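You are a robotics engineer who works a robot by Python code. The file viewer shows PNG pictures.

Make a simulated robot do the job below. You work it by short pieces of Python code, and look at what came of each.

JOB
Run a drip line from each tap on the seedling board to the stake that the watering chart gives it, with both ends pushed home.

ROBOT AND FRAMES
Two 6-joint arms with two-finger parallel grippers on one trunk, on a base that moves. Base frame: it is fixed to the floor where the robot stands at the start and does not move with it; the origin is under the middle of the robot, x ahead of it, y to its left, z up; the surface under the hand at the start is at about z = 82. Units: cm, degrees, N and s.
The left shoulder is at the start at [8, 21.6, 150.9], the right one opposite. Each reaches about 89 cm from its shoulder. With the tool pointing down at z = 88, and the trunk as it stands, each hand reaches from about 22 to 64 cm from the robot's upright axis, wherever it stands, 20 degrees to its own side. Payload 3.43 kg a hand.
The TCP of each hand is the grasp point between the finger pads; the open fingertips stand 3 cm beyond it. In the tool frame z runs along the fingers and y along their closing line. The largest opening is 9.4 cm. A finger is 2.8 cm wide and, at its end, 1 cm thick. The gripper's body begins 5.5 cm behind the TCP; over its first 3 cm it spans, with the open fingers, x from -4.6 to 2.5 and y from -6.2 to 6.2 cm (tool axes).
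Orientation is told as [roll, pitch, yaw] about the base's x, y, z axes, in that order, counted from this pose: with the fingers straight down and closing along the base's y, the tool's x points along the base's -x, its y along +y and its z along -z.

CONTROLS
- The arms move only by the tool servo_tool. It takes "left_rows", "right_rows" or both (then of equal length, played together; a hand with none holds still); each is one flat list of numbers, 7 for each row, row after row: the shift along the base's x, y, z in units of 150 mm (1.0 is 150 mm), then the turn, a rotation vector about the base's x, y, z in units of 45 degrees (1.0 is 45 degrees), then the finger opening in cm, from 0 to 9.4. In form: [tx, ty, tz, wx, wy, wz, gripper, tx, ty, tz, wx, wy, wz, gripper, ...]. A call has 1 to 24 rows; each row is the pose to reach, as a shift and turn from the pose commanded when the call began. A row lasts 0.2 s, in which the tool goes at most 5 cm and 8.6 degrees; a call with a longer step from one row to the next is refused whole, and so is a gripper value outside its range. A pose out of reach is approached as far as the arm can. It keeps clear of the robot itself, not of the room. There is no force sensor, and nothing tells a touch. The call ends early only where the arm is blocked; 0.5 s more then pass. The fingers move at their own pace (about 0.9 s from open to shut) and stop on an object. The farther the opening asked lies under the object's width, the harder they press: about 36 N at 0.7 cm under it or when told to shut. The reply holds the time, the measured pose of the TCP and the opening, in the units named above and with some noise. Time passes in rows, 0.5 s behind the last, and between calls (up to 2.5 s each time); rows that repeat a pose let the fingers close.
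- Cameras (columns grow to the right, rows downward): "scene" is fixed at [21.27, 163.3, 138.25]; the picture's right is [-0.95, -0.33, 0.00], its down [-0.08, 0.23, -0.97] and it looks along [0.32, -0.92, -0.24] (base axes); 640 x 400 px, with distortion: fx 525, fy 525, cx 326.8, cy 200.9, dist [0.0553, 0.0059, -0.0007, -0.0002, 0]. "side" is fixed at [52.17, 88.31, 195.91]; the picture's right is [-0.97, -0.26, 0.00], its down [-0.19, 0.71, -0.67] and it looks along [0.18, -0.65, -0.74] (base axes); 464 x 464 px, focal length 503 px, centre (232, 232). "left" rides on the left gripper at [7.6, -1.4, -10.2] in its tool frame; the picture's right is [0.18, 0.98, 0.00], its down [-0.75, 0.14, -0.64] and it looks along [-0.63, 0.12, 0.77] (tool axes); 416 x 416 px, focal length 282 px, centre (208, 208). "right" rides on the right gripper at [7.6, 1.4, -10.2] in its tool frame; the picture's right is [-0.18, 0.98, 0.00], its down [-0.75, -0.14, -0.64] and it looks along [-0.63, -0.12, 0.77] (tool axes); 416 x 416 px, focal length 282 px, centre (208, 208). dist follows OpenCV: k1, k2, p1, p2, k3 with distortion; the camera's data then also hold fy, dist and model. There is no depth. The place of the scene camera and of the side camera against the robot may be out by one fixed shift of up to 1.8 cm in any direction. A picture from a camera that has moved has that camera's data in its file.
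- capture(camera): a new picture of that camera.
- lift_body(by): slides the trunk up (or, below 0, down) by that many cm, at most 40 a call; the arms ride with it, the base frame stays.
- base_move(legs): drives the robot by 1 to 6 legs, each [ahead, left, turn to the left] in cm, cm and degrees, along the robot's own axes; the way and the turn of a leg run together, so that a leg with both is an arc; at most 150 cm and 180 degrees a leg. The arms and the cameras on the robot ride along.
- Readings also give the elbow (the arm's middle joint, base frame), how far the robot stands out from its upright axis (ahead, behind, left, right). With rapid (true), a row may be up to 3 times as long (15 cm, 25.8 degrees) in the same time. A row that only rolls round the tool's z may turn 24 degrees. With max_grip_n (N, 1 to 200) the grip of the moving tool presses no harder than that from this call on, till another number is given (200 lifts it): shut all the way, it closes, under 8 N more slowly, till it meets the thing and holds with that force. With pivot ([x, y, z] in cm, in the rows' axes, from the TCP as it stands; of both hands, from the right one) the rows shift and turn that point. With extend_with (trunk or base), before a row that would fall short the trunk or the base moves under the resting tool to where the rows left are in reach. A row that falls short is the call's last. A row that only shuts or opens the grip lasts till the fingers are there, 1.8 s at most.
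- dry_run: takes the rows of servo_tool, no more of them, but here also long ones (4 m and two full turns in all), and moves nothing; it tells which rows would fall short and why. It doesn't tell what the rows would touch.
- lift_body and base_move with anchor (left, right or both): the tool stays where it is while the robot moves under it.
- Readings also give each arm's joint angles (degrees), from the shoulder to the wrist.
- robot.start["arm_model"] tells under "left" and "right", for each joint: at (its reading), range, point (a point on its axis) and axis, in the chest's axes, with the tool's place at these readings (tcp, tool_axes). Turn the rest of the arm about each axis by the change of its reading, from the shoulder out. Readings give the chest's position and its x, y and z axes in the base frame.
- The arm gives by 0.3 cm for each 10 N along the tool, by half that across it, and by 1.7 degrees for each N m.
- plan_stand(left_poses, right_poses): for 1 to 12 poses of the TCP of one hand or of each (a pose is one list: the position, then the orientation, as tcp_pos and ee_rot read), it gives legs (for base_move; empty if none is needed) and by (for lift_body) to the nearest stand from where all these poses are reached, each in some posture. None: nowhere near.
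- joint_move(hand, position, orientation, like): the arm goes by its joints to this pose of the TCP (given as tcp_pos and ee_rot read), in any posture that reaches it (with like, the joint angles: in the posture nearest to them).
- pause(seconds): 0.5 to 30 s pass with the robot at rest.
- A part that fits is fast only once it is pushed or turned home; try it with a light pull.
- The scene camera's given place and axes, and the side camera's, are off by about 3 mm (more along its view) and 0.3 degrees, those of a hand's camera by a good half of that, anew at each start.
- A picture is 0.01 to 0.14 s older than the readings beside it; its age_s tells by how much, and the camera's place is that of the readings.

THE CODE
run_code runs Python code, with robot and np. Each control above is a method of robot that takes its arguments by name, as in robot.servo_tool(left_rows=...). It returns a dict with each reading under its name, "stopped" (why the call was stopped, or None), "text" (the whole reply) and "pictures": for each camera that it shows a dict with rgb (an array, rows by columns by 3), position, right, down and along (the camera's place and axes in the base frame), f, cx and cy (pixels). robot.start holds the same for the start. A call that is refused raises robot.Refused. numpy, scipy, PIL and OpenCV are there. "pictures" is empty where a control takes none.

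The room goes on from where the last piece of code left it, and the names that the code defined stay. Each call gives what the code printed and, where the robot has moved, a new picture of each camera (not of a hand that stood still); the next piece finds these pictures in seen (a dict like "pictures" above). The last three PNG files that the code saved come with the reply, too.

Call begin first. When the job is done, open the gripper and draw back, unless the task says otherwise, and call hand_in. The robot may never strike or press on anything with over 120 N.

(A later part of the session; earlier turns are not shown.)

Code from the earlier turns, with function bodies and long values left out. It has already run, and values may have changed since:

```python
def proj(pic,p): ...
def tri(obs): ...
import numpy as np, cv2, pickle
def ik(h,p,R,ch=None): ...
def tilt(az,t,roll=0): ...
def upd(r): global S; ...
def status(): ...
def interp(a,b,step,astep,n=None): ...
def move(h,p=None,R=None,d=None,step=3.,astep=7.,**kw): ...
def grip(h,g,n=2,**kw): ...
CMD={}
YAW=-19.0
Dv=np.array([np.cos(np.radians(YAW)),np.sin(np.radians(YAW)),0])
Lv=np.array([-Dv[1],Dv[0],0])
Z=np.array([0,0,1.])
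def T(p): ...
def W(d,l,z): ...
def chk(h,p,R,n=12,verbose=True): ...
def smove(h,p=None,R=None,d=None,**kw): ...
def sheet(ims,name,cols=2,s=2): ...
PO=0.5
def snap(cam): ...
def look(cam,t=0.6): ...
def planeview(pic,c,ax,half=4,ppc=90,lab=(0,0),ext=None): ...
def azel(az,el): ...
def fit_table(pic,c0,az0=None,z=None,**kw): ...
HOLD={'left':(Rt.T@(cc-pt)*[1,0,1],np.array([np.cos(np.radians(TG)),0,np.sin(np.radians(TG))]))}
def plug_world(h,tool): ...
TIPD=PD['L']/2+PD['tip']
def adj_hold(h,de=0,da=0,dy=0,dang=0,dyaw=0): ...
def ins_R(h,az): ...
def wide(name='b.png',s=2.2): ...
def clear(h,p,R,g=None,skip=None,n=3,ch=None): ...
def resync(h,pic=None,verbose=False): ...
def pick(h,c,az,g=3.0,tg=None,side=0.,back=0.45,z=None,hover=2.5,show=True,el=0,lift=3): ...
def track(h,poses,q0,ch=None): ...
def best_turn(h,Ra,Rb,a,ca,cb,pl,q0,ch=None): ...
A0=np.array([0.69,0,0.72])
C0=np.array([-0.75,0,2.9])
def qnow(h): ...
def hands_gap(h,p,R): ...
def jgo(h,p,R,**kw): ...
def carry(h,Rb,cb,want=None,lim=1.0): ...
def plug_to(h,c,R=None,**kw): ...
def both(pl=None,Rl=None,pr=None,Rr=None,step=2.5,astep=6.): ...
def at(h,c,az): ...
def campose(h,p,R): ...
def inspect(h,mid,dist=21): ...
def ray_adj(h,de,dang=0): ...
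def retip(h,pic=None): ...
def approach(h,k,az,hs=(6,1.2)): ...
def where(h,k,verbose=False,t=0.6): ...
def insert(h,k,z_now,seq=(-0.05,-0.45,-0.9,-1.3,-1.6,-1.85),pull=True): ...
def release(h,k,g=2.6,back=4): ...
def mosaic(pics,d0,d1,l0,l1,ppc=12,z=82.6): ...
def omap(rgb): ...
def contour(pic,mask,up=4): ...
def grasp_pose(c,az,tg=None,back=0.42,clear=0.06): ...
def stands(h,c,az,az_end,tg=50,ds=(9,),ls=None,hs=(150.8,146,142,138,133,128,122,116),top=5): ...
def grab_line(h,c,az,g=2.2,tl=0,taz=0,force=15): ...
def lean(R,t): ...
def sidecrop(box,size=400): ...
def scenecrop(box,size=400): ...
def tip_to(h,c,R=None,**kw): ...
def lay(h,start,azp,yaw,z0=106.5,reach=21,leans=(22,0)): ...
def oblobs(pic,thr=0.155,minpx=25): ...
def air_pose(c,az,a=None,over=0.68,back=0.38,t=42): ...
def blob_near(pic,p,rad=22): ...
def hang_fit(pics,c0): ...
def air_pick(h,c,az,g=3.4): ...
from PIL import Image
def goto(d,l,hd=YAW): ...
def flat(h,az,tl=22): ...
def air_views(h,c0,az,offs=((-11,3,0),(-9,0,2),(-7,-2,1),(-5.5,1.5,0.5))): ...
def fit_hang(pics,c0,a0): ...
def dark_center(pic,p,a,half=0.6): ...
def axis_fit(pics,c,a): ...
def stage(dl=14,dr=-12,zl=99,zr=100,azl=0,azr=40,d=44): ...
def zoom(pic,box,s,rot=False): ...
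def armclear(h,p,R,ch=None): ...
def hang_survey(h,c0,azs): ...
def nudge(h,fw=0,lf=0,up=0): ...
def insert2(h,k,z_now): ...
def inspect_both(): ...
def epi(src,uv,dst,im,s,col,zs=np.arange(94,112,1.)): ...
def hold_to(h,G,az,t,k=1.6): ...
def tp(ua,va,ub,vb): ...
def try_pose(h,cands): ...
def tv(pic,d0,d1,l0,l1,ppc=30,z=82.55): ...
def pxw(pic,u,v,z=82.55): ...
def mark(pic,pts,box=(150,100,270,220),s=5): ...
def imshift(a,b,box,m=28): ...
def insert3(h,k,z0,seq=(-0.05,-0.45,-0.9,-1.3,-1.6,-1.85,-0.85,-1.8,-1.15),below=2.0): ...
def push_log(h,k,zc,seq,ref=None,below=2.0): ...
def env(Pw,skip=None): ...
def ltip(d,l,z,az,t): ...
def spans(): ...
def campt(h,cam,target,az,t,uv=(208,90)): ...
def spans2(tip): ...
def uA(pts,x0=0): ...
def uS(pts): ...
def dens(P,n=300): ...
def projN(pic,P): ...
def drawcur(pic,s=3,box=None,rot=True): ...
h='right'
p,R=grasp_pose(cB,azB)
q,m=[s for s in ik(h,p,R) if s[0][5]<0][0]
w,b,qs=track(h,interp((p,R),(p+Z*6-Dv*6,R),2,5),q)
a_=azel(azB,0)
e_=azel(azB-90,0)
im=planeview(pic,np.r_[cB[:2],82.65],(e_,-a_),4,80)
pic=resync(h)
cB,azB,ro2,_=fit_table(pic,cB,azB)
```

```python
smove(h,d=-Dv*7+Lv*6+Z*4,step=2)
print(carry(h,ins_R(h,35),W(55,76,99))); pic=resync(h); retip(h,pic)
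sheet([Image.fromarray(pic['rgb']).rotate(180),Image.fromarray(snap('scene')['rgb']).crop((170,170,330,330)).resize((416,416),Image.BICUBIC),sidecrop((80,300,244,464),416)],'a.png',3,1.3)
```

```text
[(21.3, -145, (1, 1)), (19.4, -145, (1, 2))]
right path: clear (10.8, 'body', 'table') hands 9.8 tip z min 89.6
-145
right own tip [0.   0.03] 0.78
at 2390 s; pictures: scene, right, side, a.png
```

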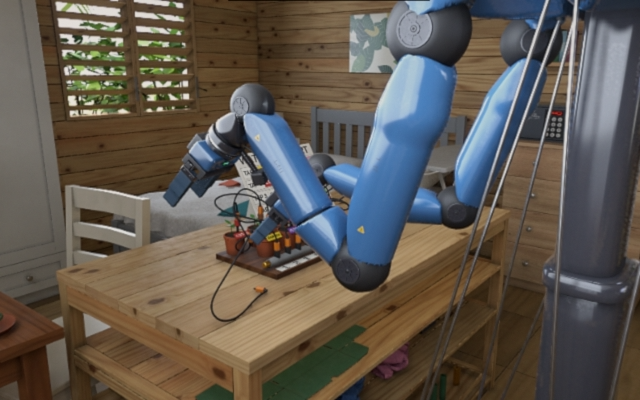

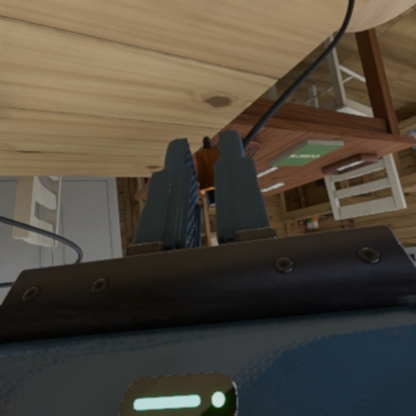

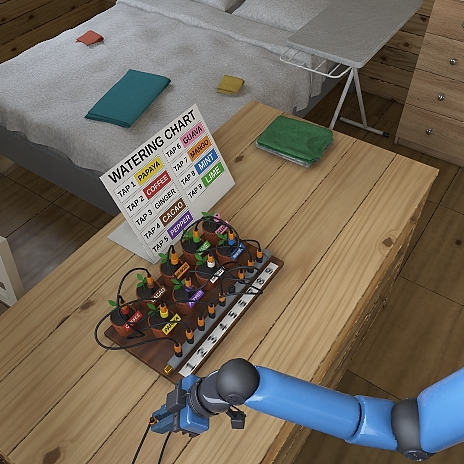

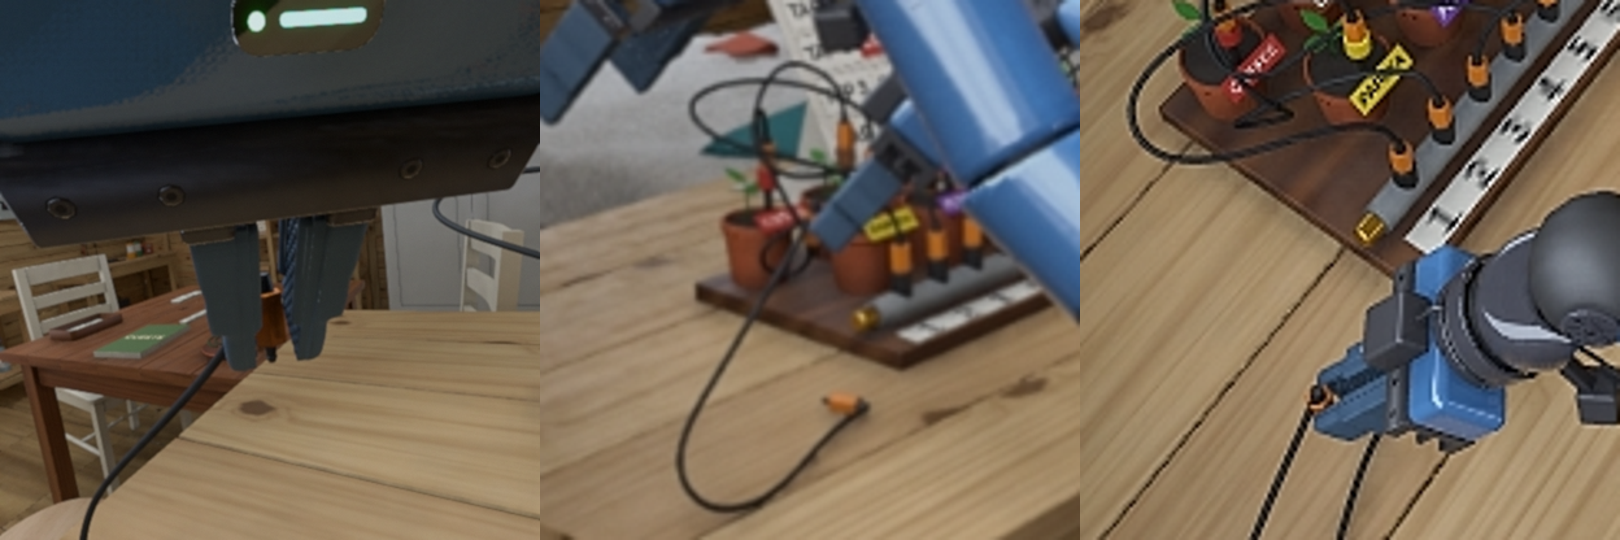

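```python
Rf=flat(h,35); 
for c in (W(55,76,134),W(52,74,134),W(50,76,134)):
    p=c-Rf@HOLD[h][0]; print(T(p),chk(h,p,Rf),round(hands_gap(h,p,Rf),1))
for c in (W(55,76,90),W(52,74,90)):
    for az in (-45,-20,5):
        p,R,_=air_pose(c,az); print(az,[(np.round(s[0]),round(s[1])) for s in ik('left',p,R) if s[0][5]<0],clear('left',p,R,3.4,n=1))
```

```text
[ 52.69  74.29 134.57] (np.float64(20.2), np.float64(2.8), array([-22.63,  33.22,   0.  , 125.33,  11.12, -94.81,  -4.48])) 19.1
[ 49.69  72.29 134.57] (np.float64(14.6), np.float64(3.2), array([-21.48,  30.51,   0.  , 132.36,  12.26, -99.12,  -3.97])) 19.6
[ 47.69  74.29 134.57] (np.float64(12.6), np.float64(3.2), array([ -25.93,   29.77,    0.  ,  134.36,    8.24, -100.14,   -2.49])) 17.0
-45 [(array([ -7.,   9.,   0.,  85.,  28., -62., -45.]), 53)] [(9.1, 'cam', 'table')]
-20 [(array([-16.,   5.,   0.,  90.,   3., -53.,  -5.]), 57)] [(9.1, 'cam', 'table')]
5 [(array([-26.,   8.,   0.,  87., -24., -59.,  36.]), 56)] [(9.1, 'cam', 'table')]
-45 [(array([-10.,   5.,   0.,  90.,  26., -61., -41.]), 54)] [(9.1, 'cam', 'table')]
-20 [(array([-20.,   2.,   0.,  94.,  -0., -54.,   0.]), 53)] [(9.1, 'cam', 'table')]
5 [(array([-30.,   5.,   0.,  90., -26., -61.,  41.]), 54)] [(9.1, 'cam', 'table')]
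at 2390 s; pictures: none, as the robot has not moved
```

```python
smove('left',W(44,106,112),tilt(YAW-5,42,0),step=3)
c=W(53,76,134); smove(h,c-Rf@HOLD[h][0],Rf,step=1.6); resync(h,look(h,3))
a=snap('scene'); b=snap('side'); print([np.round(x[:3]) for x in oblobs(b) if x[1]>380], np.round(proj(b,W(53.5,77,90))), np.round(proj(a,W(53.5,77,90))))
sheet([Image.fromarray(a['rgb']).crop((130,40,400,340)).resize((540,600),Image.BICUBIC),sidecrop((80,300,244,464),600)],'a.png',2,1)
```

```text
[array([177., 381.,  45.]), array([134., 454.,  42.])] [163. 443.] [260. 275.]
at 2400 s; pictures: scene, right, left, side, a.png
```

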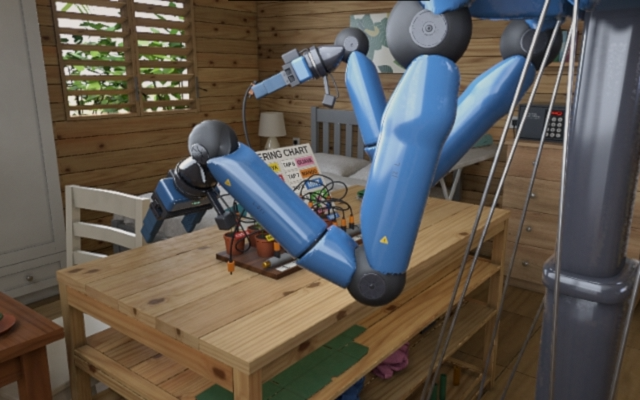

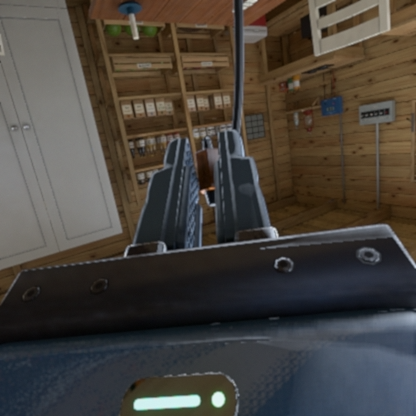

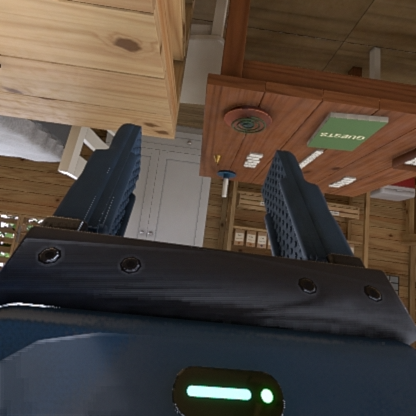

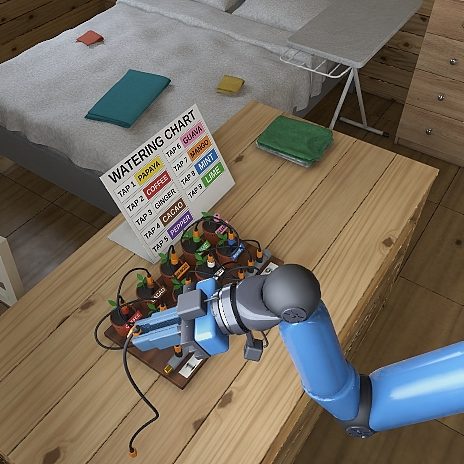

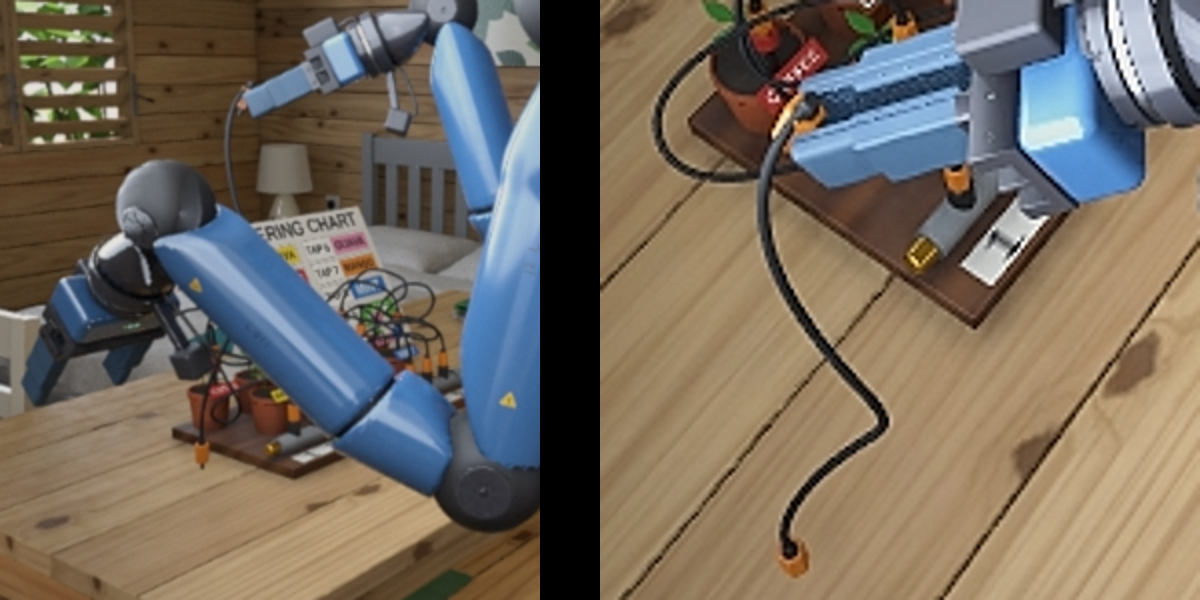

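```python
c0,e=tri([(a,231,267),(b,133.5,453.5)]); print(T(c0),np.round(e,1))
grip('left',3.4,n=1)
p,R,_=air_pose(c0,-40); f=azel(YAW-40,0); print(chk('left',p-f*10+Z*5,R)); smove('left',p-f*10+Z*5,R,step=2.5); pic=resync('left')
c1,a1,P=hang_survey('left',c0,(-40,10,-15)); print(T(c1))
```

```text
[56.44 82.89 93.05] [[ 1.8  0.1]
 [-2.1  0.4]]
(np.float64(18.1), np.float64(2.7), array([ 12.36,   0.08,   0.  , 110.34,  32.3 , -82.92, -48.45]))
[188. 173. 724.] [200. 172.]
[187. 160. 590.] [200. 168.]
[56.27 81.73 92.94] [[-0.1, -3.0], [-0.7, 3.3]]
[204. 167. 617.] [201. 168.]
[56.26 81.81 92.91] [[0.6, -3.4], [0.4, 3.1], [-1.8, 0.7]]
0.42 0.7 -0.1
0.45 0.67 0.4
0.42 0.67 0.3
0.42 0.7 -0.1
0.45 0.67 -0.1
0.42 0.7 -0.1
axis [ 0.  0. -1.]
[56.26 81.81 92.91]
at 2411 s; pictures: scene, left, side, b.png
```

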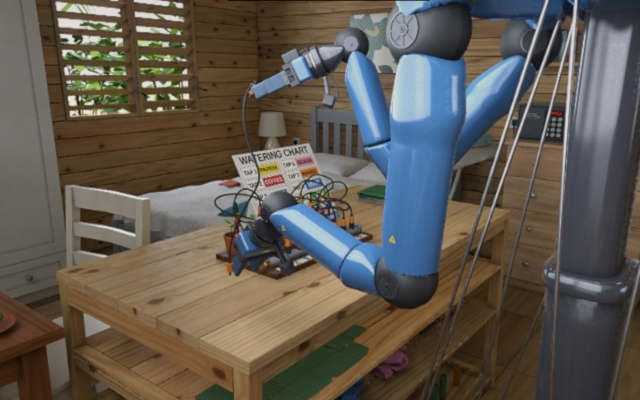

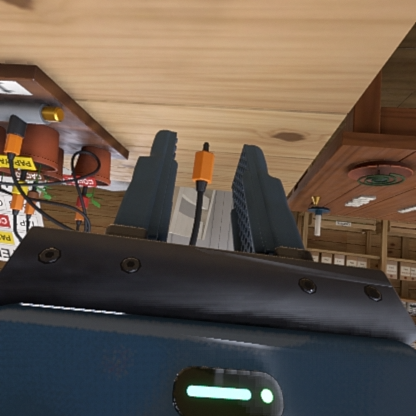

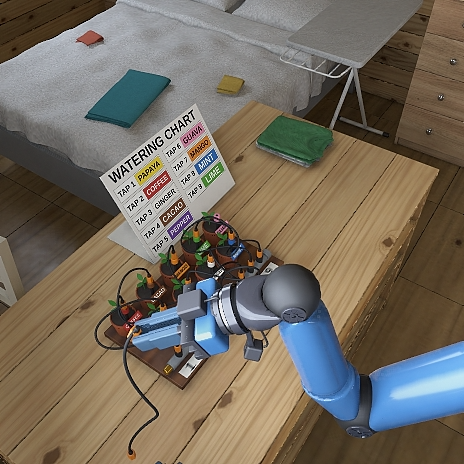

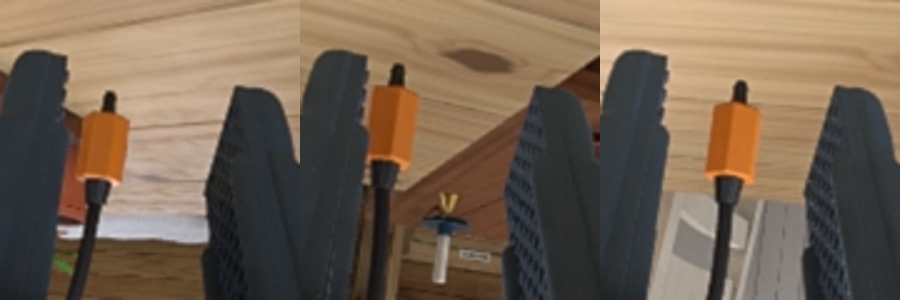

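```python
for i in range(8):
    x=look('left',0.6); print(np.round(blob_near(x,c1)[:3],1),end=' ')
upd(robot.pause(seconds=20)); print()
for i in range(6):
    x=look('left',0.6); print(np.round(blob_near(x,c1)[:3],1),end=' ')
```

```text
[203.6 166.7 611. ] [203.7 166.9 616. ] [203.7 166.8 620. ] [203.7 166.9 615. ] [203.6 166.8 613. ] [203.7 166.9 616. ] [203.6 166.9 615. ] [203.7 166.9 618. ] 
[203.7 166.8 617. ] [203.7 166.8 617. ] [203.7 166.8 618. ] [203.7 166.7 613. ] [203.7 166.7 620. ] [203.6 166.9 616. ]
at 2439 s; pictures: scene, side
```

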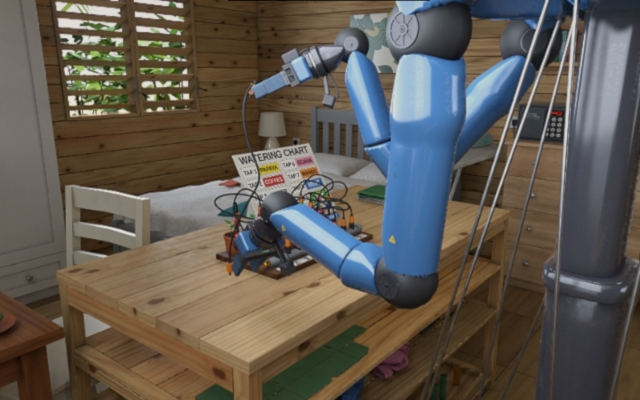

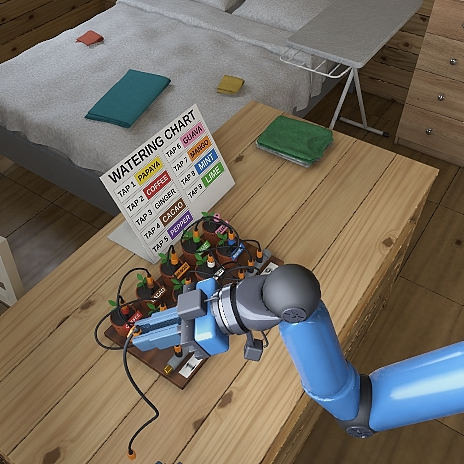

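```python
c1,a1,P=hang_survey('left',c1,(10,-40,-15)); print(T(c1))
```

```text
[ 211.  180. 1268.] [199. 171.]
[206. 164. 586.] [201. 166.]
[55.59 82.76 93.34] [[1.0, -3.2], [-0.2, 3.8]]
[203. 167. 613.] [200. 166.]
[55.51 82.54 93.3 ] [[-1.2, -4.5], [-3.3, 2.9], [5.0, 2.3]]
0.42 0.7 0.4
0.37 -0.61 -11.0
0.4 0.7 0.1
0.45 0.73 0.5
0.45 -0.64 -12.4
0.42 0.73 -0.4
axis [ 0.26  0.02 -0.97]
[56.26 81.81 92.91]
at 2446 s; pictures: scene, side, b.png
```

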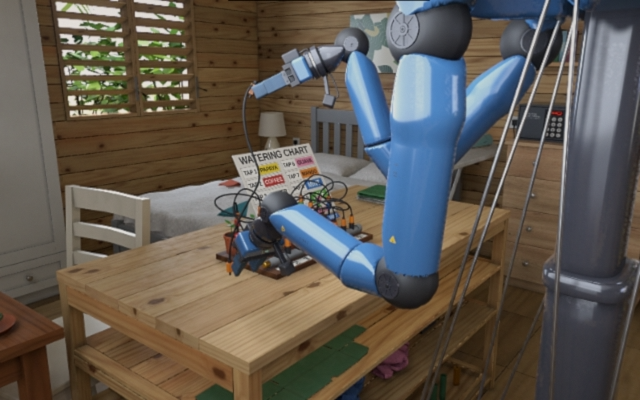

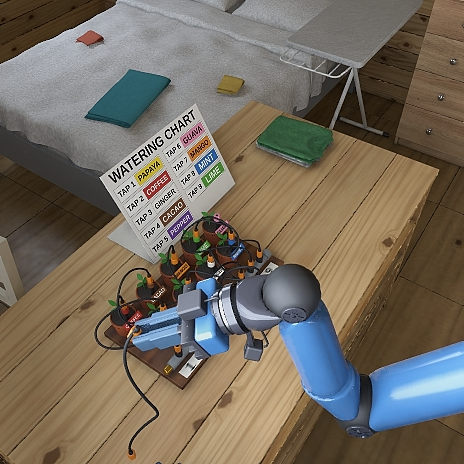

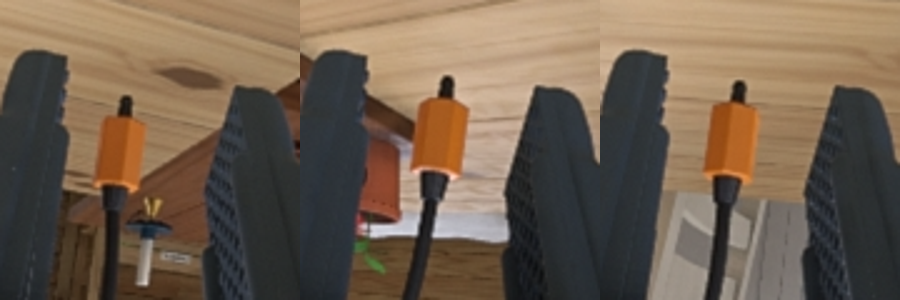

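```python
obs=[(P[0],150+126/2.5-0.5+PO,110+96/2.5-0.5+PO),(P[1],150+147/2.5-0.5+PO,110+76/2.5-0.5+PO),(P[2],150+139/2.5-0.5+PO,110+80/2.5-0.5+PO)]
t1,e=tri(obs); print(T(t1),np.round(e,1).tolist())
obs=[(P[0],150+120/2.5-0.5+PO,110+153/2.5-0.5+PO),(P[1],150+140/2.5-0.5+PO,110+137/2.5-0.5+PO),(P[2],150+132/2.5-0.5+PO,110+141/2.5-0.5+PO)]
t2,e=tri(obs); print(T(t2),np.round(e,1).tolist())
c1=(t1+Z*TIPD+t2)/2; print(T(c1))
```

```text
[56.87 81.82 90.71] [[0.3, -0.4], [0.2, 0.6], [-0.4, -0.1]]
[56.86 81.86 92.7 ] [[0.3, -0.5], [0.1, 0.7], [-0.2, -0.2]]
[56.87 81.84 92.73]
at 2446 s; pictures: none, as the robot has not moved
```

```python
ims=air_pick('left',c1,-15); sheet(ims,'a.png',3,1)
```

```text
hands 19.204730166298308 [(11.8, 'cam', 'table'), (14.5, 'body', 'table'), (17.6, 'wrist', 'table')]
tip off [ 0.    0.   -0.08] score 1.05 fwd 0.2
left own tip [0.   0.03] 1.18
gap 1.38 1.38
(array([-0.62,  0.  ,  2.85]), array([0.67, 0.  , 0.74]))
at 2453 s; pictures: scene, left, side, a.png
```

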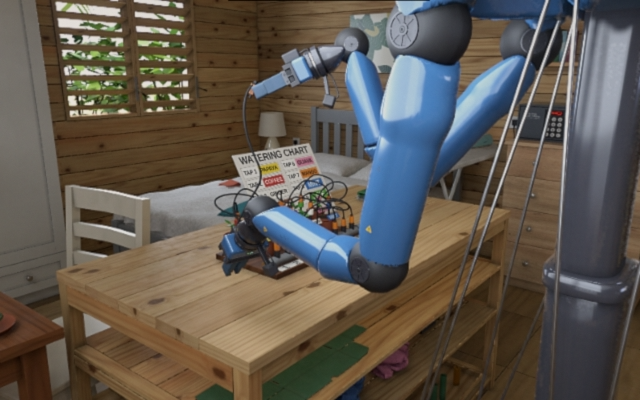

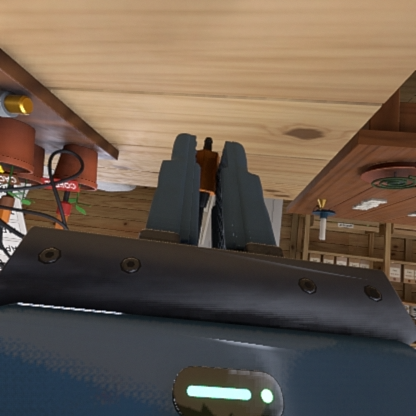

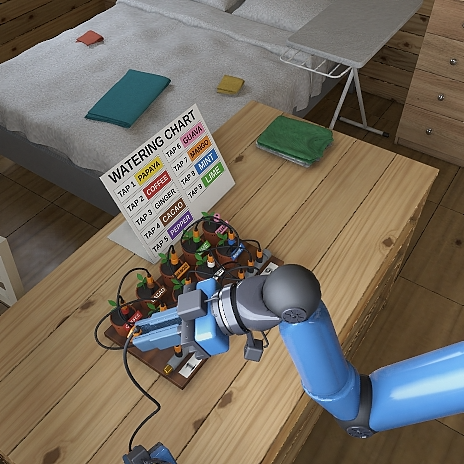

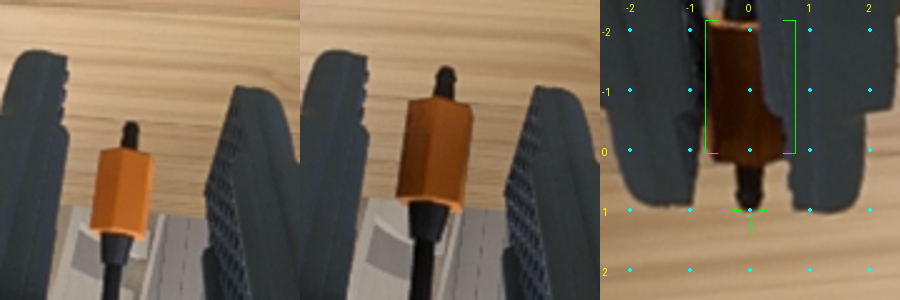

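```python
move('left',d=Z*6,step=2); goto(-11,70)
stage(dl=12,dr=-15,zl=100,zr=106,azl=0,azr=40,d=45); wide('a.png',2.0)
```

```text
base [11.99, 70.38, -18.9] [-11.58  70.45   0.  ]
resync left [ 0.35 -0.15 -0.32] 0.35
resync right [ 0.57 -0.16 -0.25] 0.22
at 2462 s; pictures: scene, right, left, side, a.png
```

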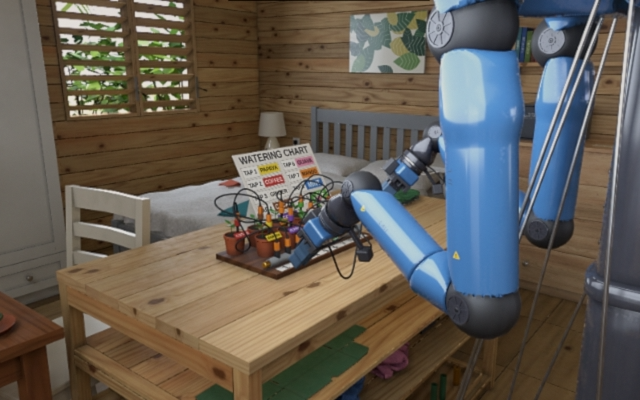

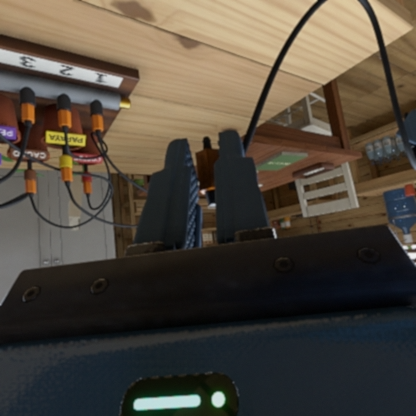

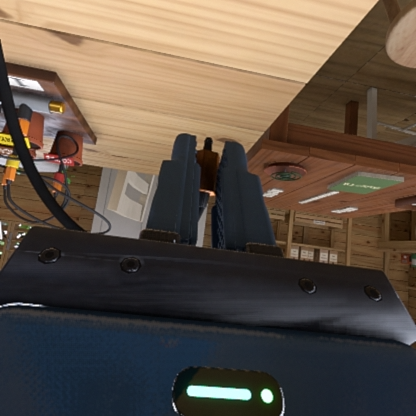

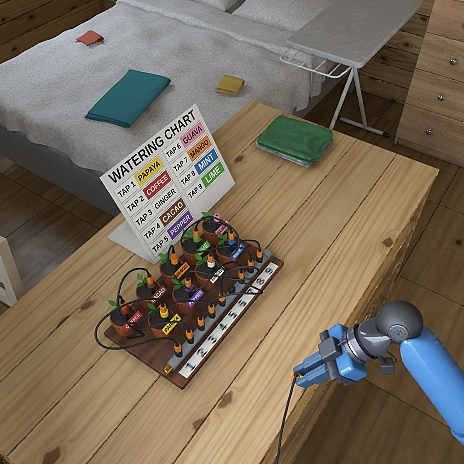

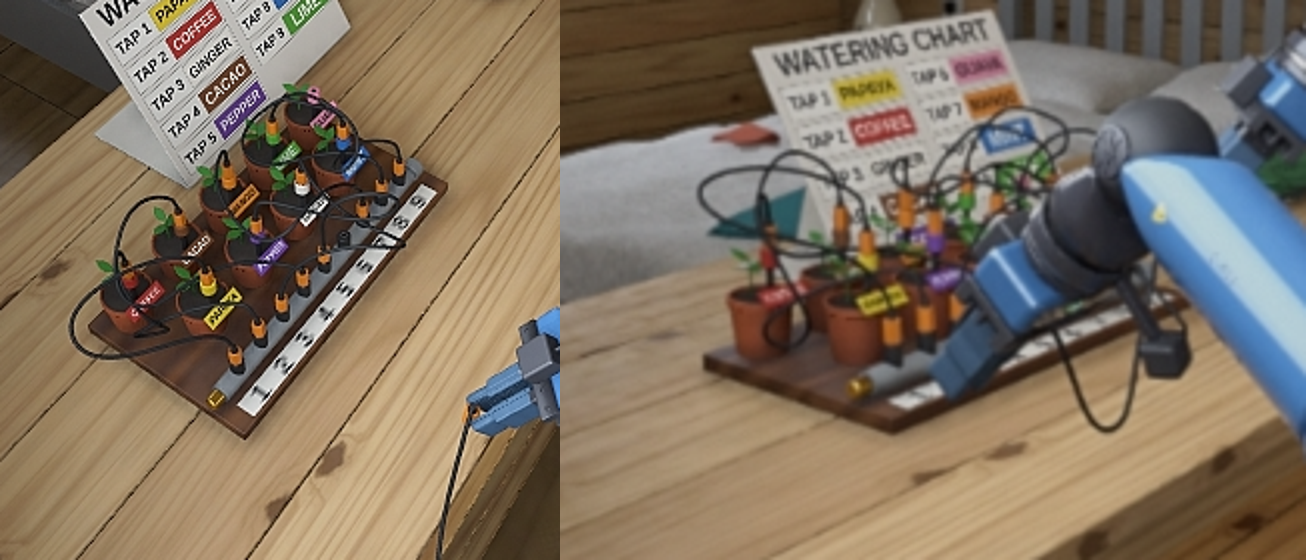

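```python
goto(-11,-19.4); goto(-2,-19.4); status()
tl,tr=inspect_both()
```

```text
base [-17.08, -14.01, -19.4] [-11.59 -18.81   0.  ]
base [-7.78, -17.84, -19.1] [ -1.55 -19.4    0.  ]
resync right [-0.29  0.15  0.16] 0.32
left [ 38.02 -20.98 101.69] [  0.1 -42.1 -19. ] gap 1.37 q [-22.7 -15.1   0.  128.7 -15.7 -74.3  21.6] err [-0.03  0.04 -0.04] 0.02
right [ 28.88 -48.31 107.85] [ -0.1 -42.   20.9] gap 1.42 q [  8.3  -7.8   0.  134.1  30.  -94.5 -37.1] err [ 0.03 -0.09 -0.03] 0.06
chest [-8.09, -17.96, 143.48] base [-7.83, -17.82, -19.1] t 2471.3
obs tip [-0.25 -0.2 ] 1.06 e in tool [-0.74  0.    0.67]
finger edges: end -0.09 +x side 0.05
finger shift along e,a -0.1 -0.03
left own tip [0. 0.] 1.16
obs tip [-0.32 -0.05] 0.87 e in tool [ 0.74 -0.01 -0.67]
finger edges: end -0.09 +x side 0.01
finger shift along e,a -0.07 -0.06
right own tip [0. 0.] 1.14
at 2477 s; pictures: scene, right, left, side, a.png
```

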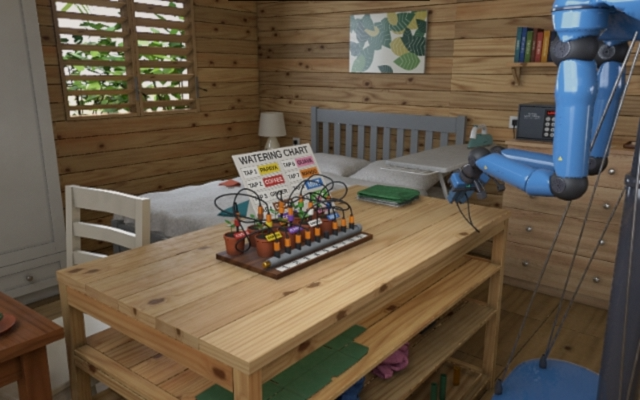

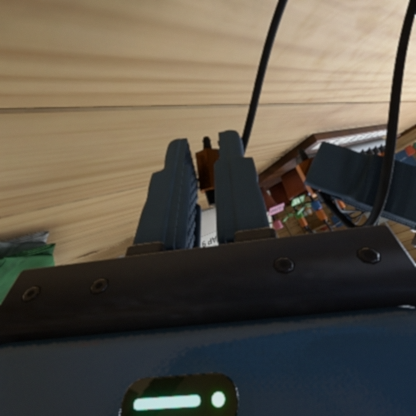

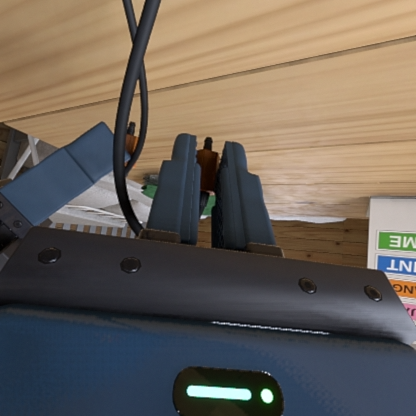

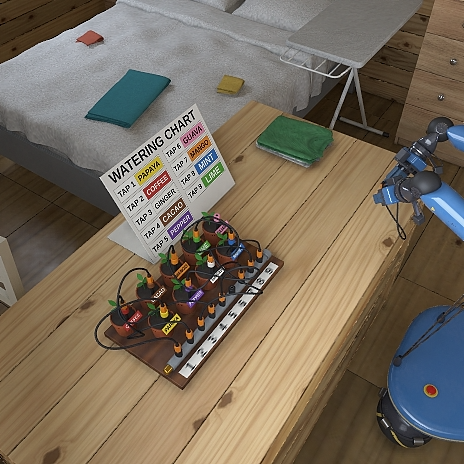

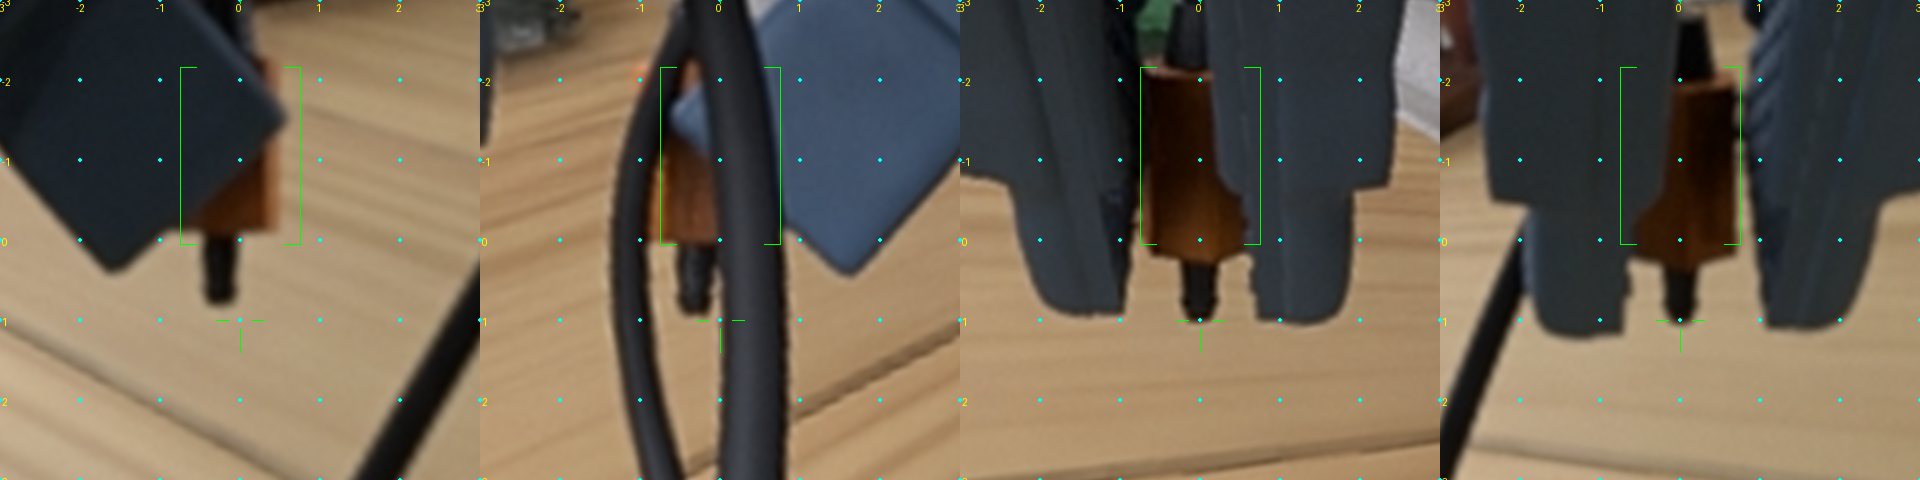

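```python
ray_adj('left',-0.22); ray_adj('right',0.34)
stage(dl=10,dr=-10,zl=104,zr=97,azl=-15,azr=25,d=50)
Rf=flat('left',-35); cl=W(54,-20,134)
both(cl-Rf@HOLD['left'][0],Rf,*at('right',W(54,-26,94.5),20),step=1.6)
print(np.linalg.norm(plug_world('left',CMD['left'])[0]-plug_world('right',CMD['right'])[0]))
a=look('scene'); sheet([Image.fromarray(a['rgb']).crop((380,60,560,260)).resize((540,600),Image.BICUBIC),sidecrop((300,60,464,260),500)],'a.png',2,1)
```

```text
left hold (array([-0.52, -0.02,  2.63]), array([0.67, 0.  , 0.74]))
right hold (array([-0.9 ,  0.04,  3.17]), array([0.67, 0.  , 0.74]))
39.953097501945955
at 2487 s; pictures: scene, right, left, side, a.png
```

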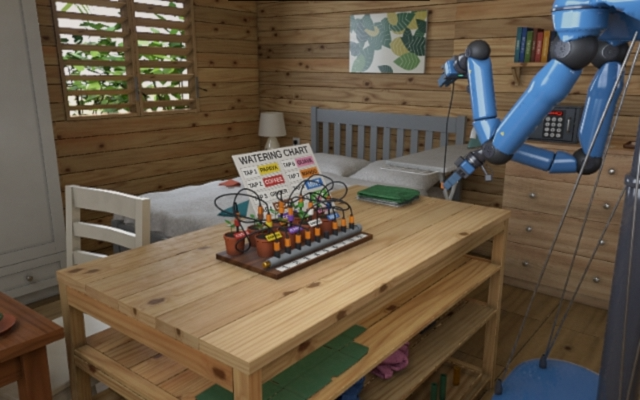

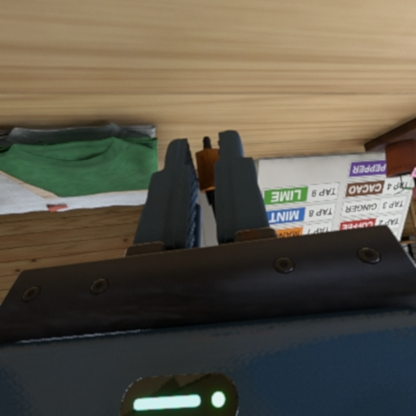

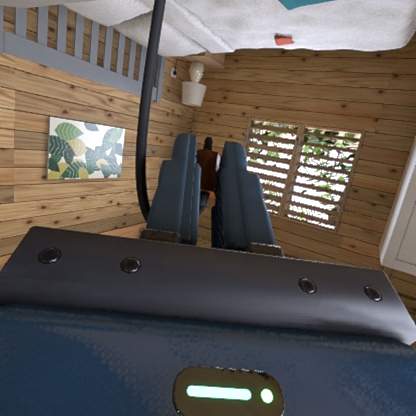

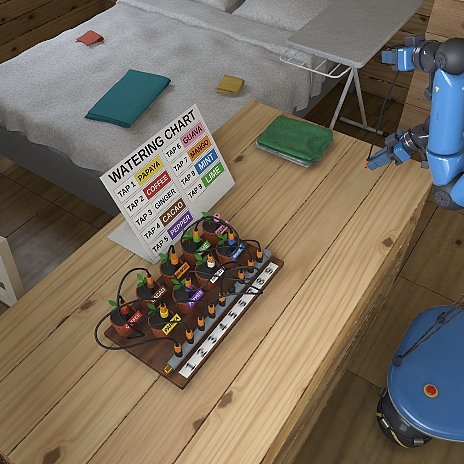

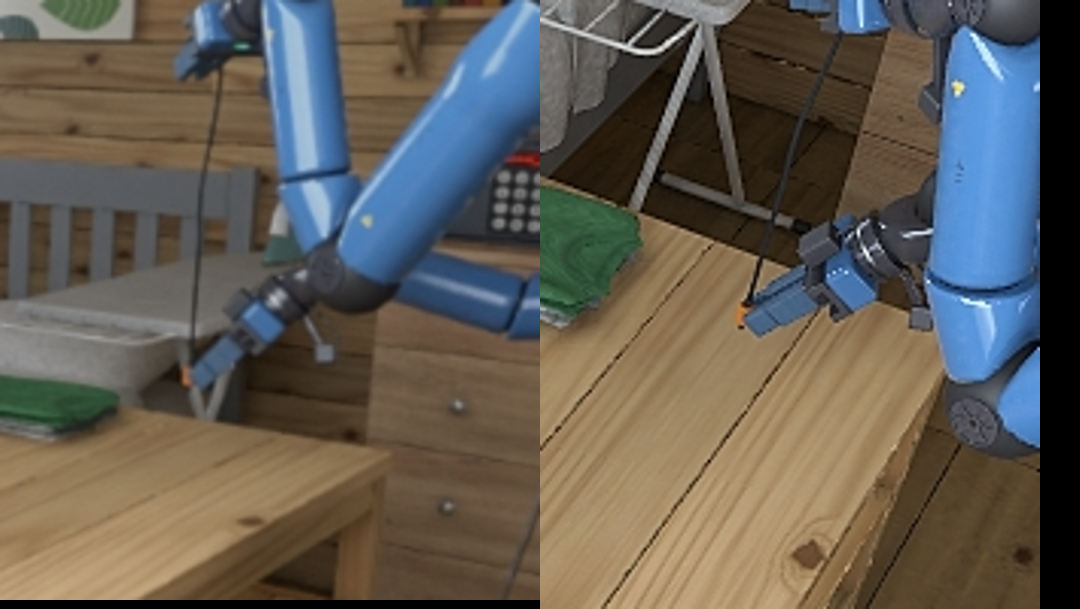

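```python
b=snap('side'); t,e=tri([(a,380+220/3,60+72/3),(b,300+(838-540)*164/500,60+35*164/500)]); print(T(t),np.round(e,1))
tt=T(t); smove('right',*at('right',W(tt[0]+1.0,tt[1],94.3),20),step=1.0)
grip('right',4.0,n=2); f=azel(YAW+20,0); move('right',d=-f*6+Z*1,step=1.2); x=look('right',6)
print([np.round(q[:3]) for q in oblobs(x)])
a=snap('scene'); sheet([Image.fromarray(a['rgb']).crop((380,60,560,260)).resize((540,600),Image.BICUBIC),sidecrop((300,60,464,260),500),Image.fromarray(x['rgb']).resize((600,600))],'a.png',3,1)
```

```text
[ 48.46 -13.03 133.1 ] [[-2.2  0.8]
 [ 3.4 -0.8]]
[array([402., 108.,  71.]), array([392., 161., 244.]), array([413., 160.,  62.]), array([313., 178.,  27.]), array([314., 187.,  37.]), array([408., 197.,  38.]), array([404., 207.,  74.]), array([  42.,  223., 1358.]), array([387., 207., 138.]), array([372., 212.,  92.]), array([225., 241., 298.])]
at 2500 s; pictures: scene, right, side, a.png
```

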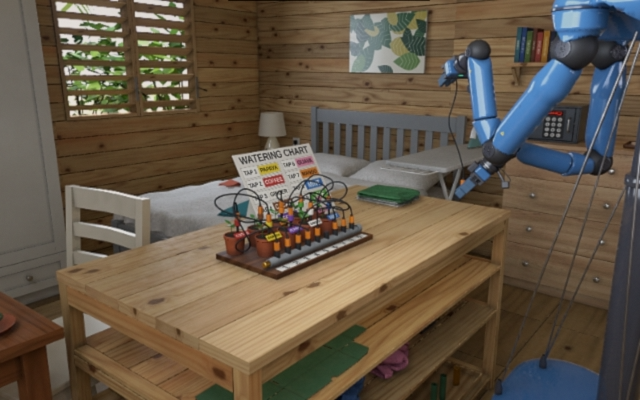

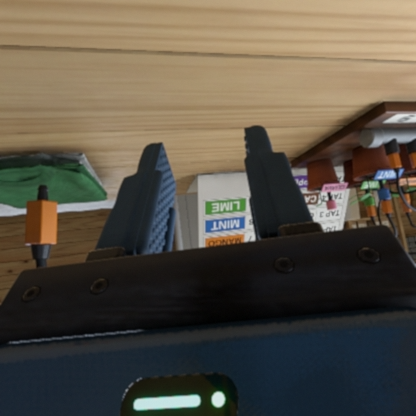

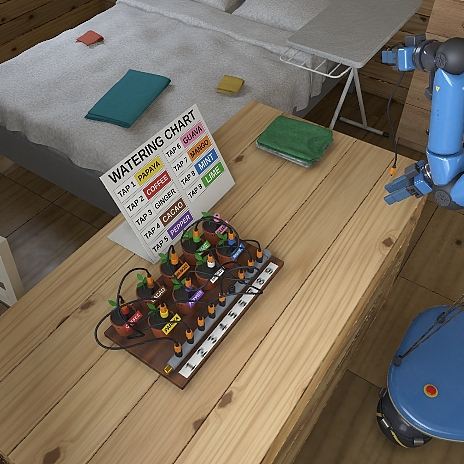

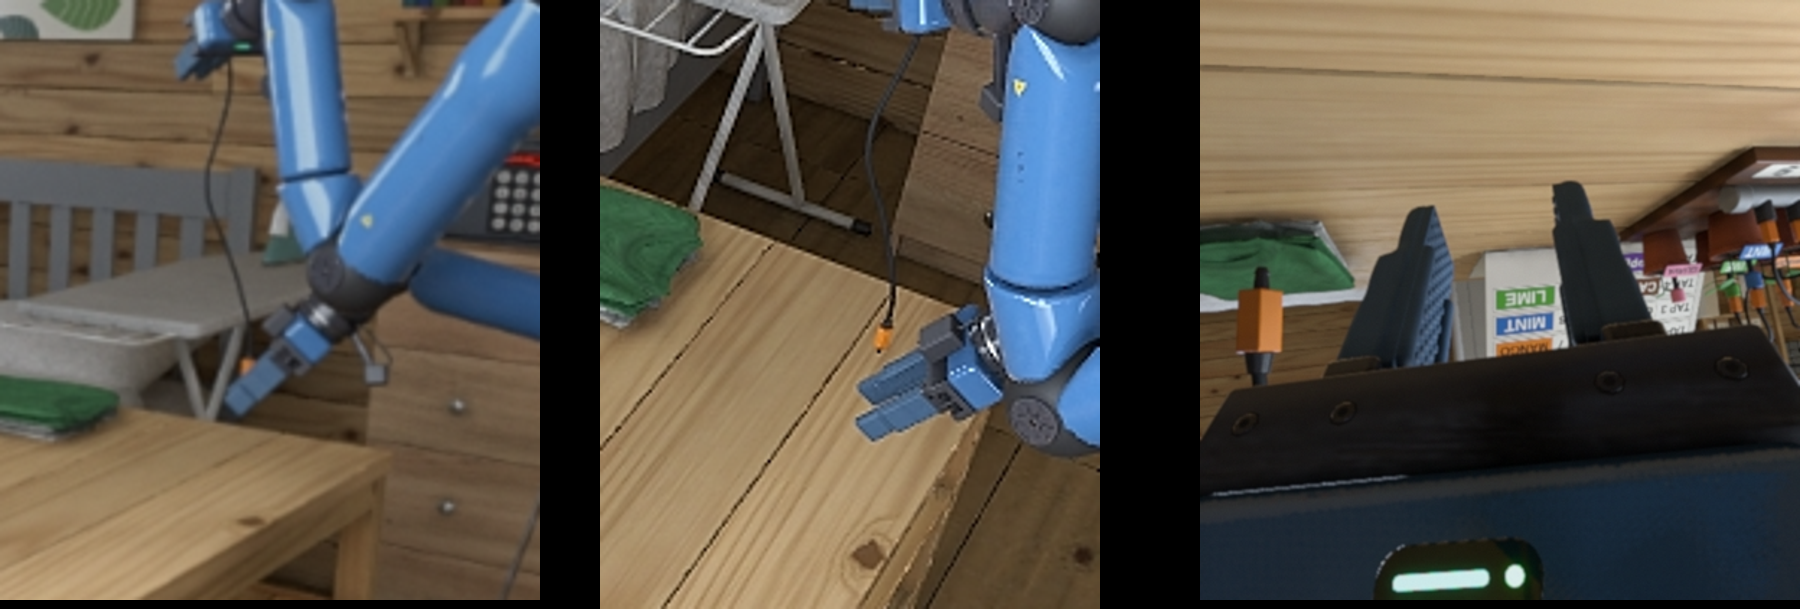

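```python
b=snap('side'); c0,e=tri([(x,42,223),(b,300+283*164/500,60+337*164/500)]); print(T(c0),np.round(e,1))
status()
# carry the hanging line forward a little so that the right hand has room
move('left',d=Dv*9+Lv*2,step=0.6); x=look('right',5); b=snap('side'); c0=c0+Dv*9+Lv*2
bl=blob_near(x,c0); print(np.round(bl[:3]),np.round(proj(x,c0)))
sheet([sidecrop((300,60,464,260),500),Image.fromarray(x['rgb']).resize((600,600))],'a.png',2,1)
```

```text
[ 45.42 -23.75  96.46] [[ 8.2 -9.5]
 [ 1.1 -1.9]]
left [ 43.04 -34.39 134.72] [ -0.4 -63.9 -53.6] gap 1.37 q [ -18.1   29.4    0.   136.7   15.6 -102.8   -3.9] err [ 0.   -0.01  0.04] 0.21
right [ 33.89 -28.61  96.88] [  0.  -41.9   0.9] gap 4.06 q [-42.5  -8.    0.  113.5 -16.3 -66.6  23.8] err [ 0.15  0.01 -0.16] 0.29
chest [-8.07, -17.98, 143.51] base [-7.83, -17.82, -19.1] t 2499.5
[ 99. 228. 170.] [111. 226.]
at 2508 s; pictures: scene, left, side, a.png
```

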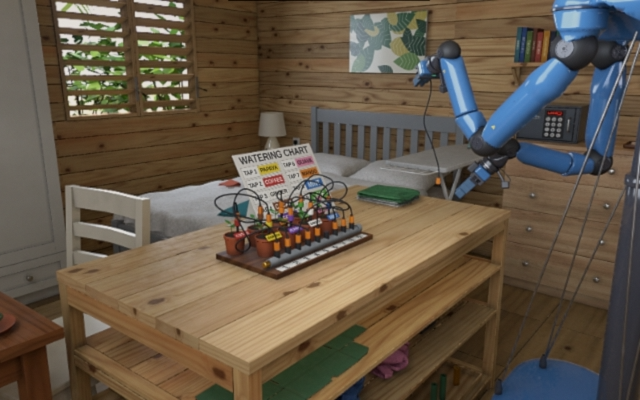

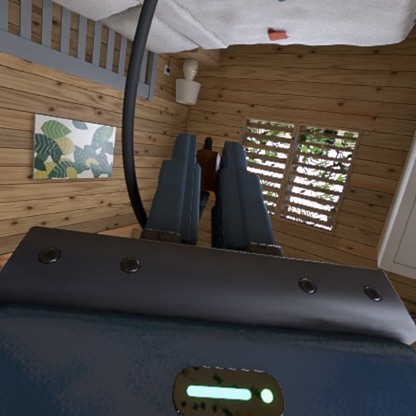

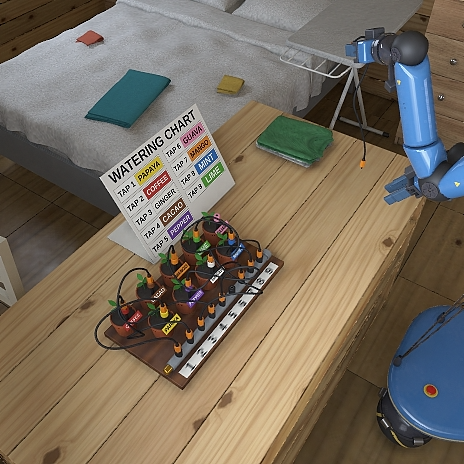

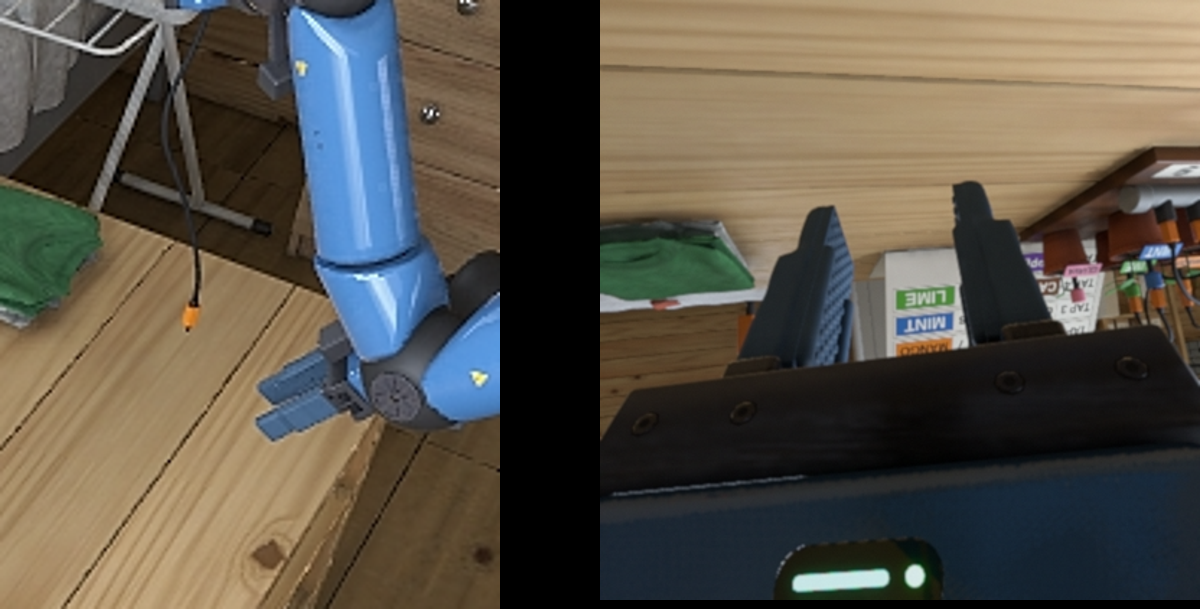

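```python
grip('right',3.4,n=1)
p,R,_=air_pose(c0,20); f=azel(YAW+20,0); smove('right',p-f*10+Z*2,R,step=2); x=resync('right'); print(np.round(blob_near(x,c0)[:3]),np.round(proj(x,c0)))
c0,e=tri([(x,*blob_near(x,c0)[:2]),(b,300+191*164/500,60+317*164/500)]); print(T(c0),np.round(e,1))
c1,a1,P=hang_survey('right',c0,(45,-5,20)); print(T(c1))
```

```text
[216. 183. 454.] [222. 179.]
[ 54.66 -21.85  96.12] [[ 3.6 -6.2]
 [ 0.1 -2.1]]
[216. 175. 475.] [218. 170.]
[211. 172. 542.] [216. 165.]
[ 54.5  -22.26  96.63] [[-0.0, -0.1], [0.0, 0.1]]
[215. 166. 656.] [214. 165.]
[ 54.51 -22.24  96.66] [[0.2, 0.2], [0.3, 0.3], [-0.5, -0.6]]
0.4 0.73 -3.6
0.42 0.5 -5.9
0.4 0.5 -5.9
0.4 0.76 -3.9
0.42 0.5 -5.9
0.4 0.52 -6.1
axis [ 0.02  0.11 -0.99]
[ 54.51 -22.24  96.66]
at 2519 s; pictures: scene, right, side, b.png
```

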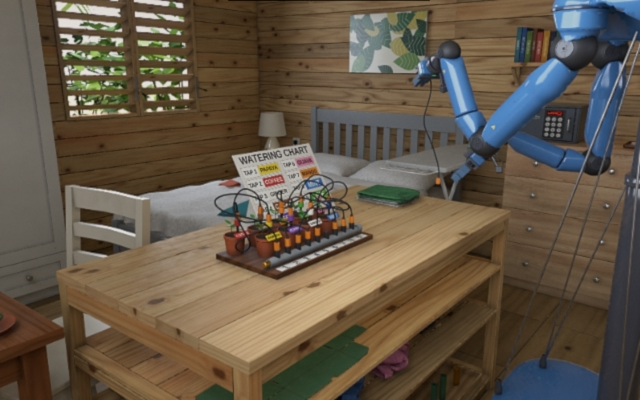

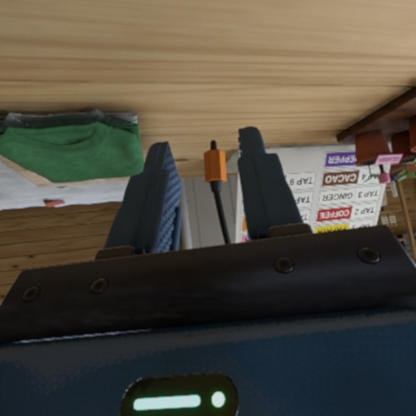

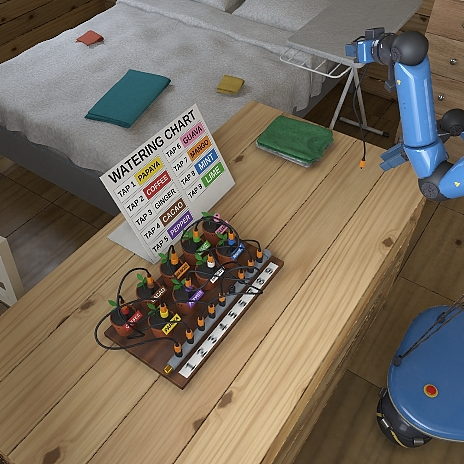

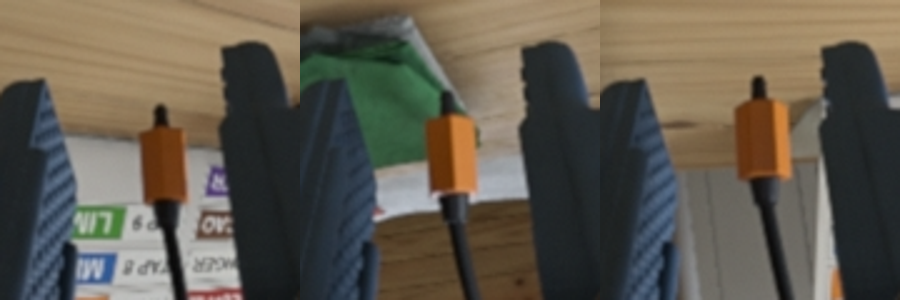

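```python
ims=air_pick('right',c1+Dv*0.05,-5); sheet(ims,'a.png',3,1)
```

```text
hands 8.67596482515557 [(15.8, 'cam', 'table'), (18.3, 'finger', 'cloth'), (18.4, 'body', 'table')]
tip off [0.   0.05 0.1 ] score 0.82 fwd 0.14
right own tip [ 0.   -0.02] 0.88
gap 1.38 1.38
(array([-0.66, -0.  ,  2.81]), array([0.67, 0.  , 0.74]))
at 2527 s; pictures: scene, right, side, a.png
```

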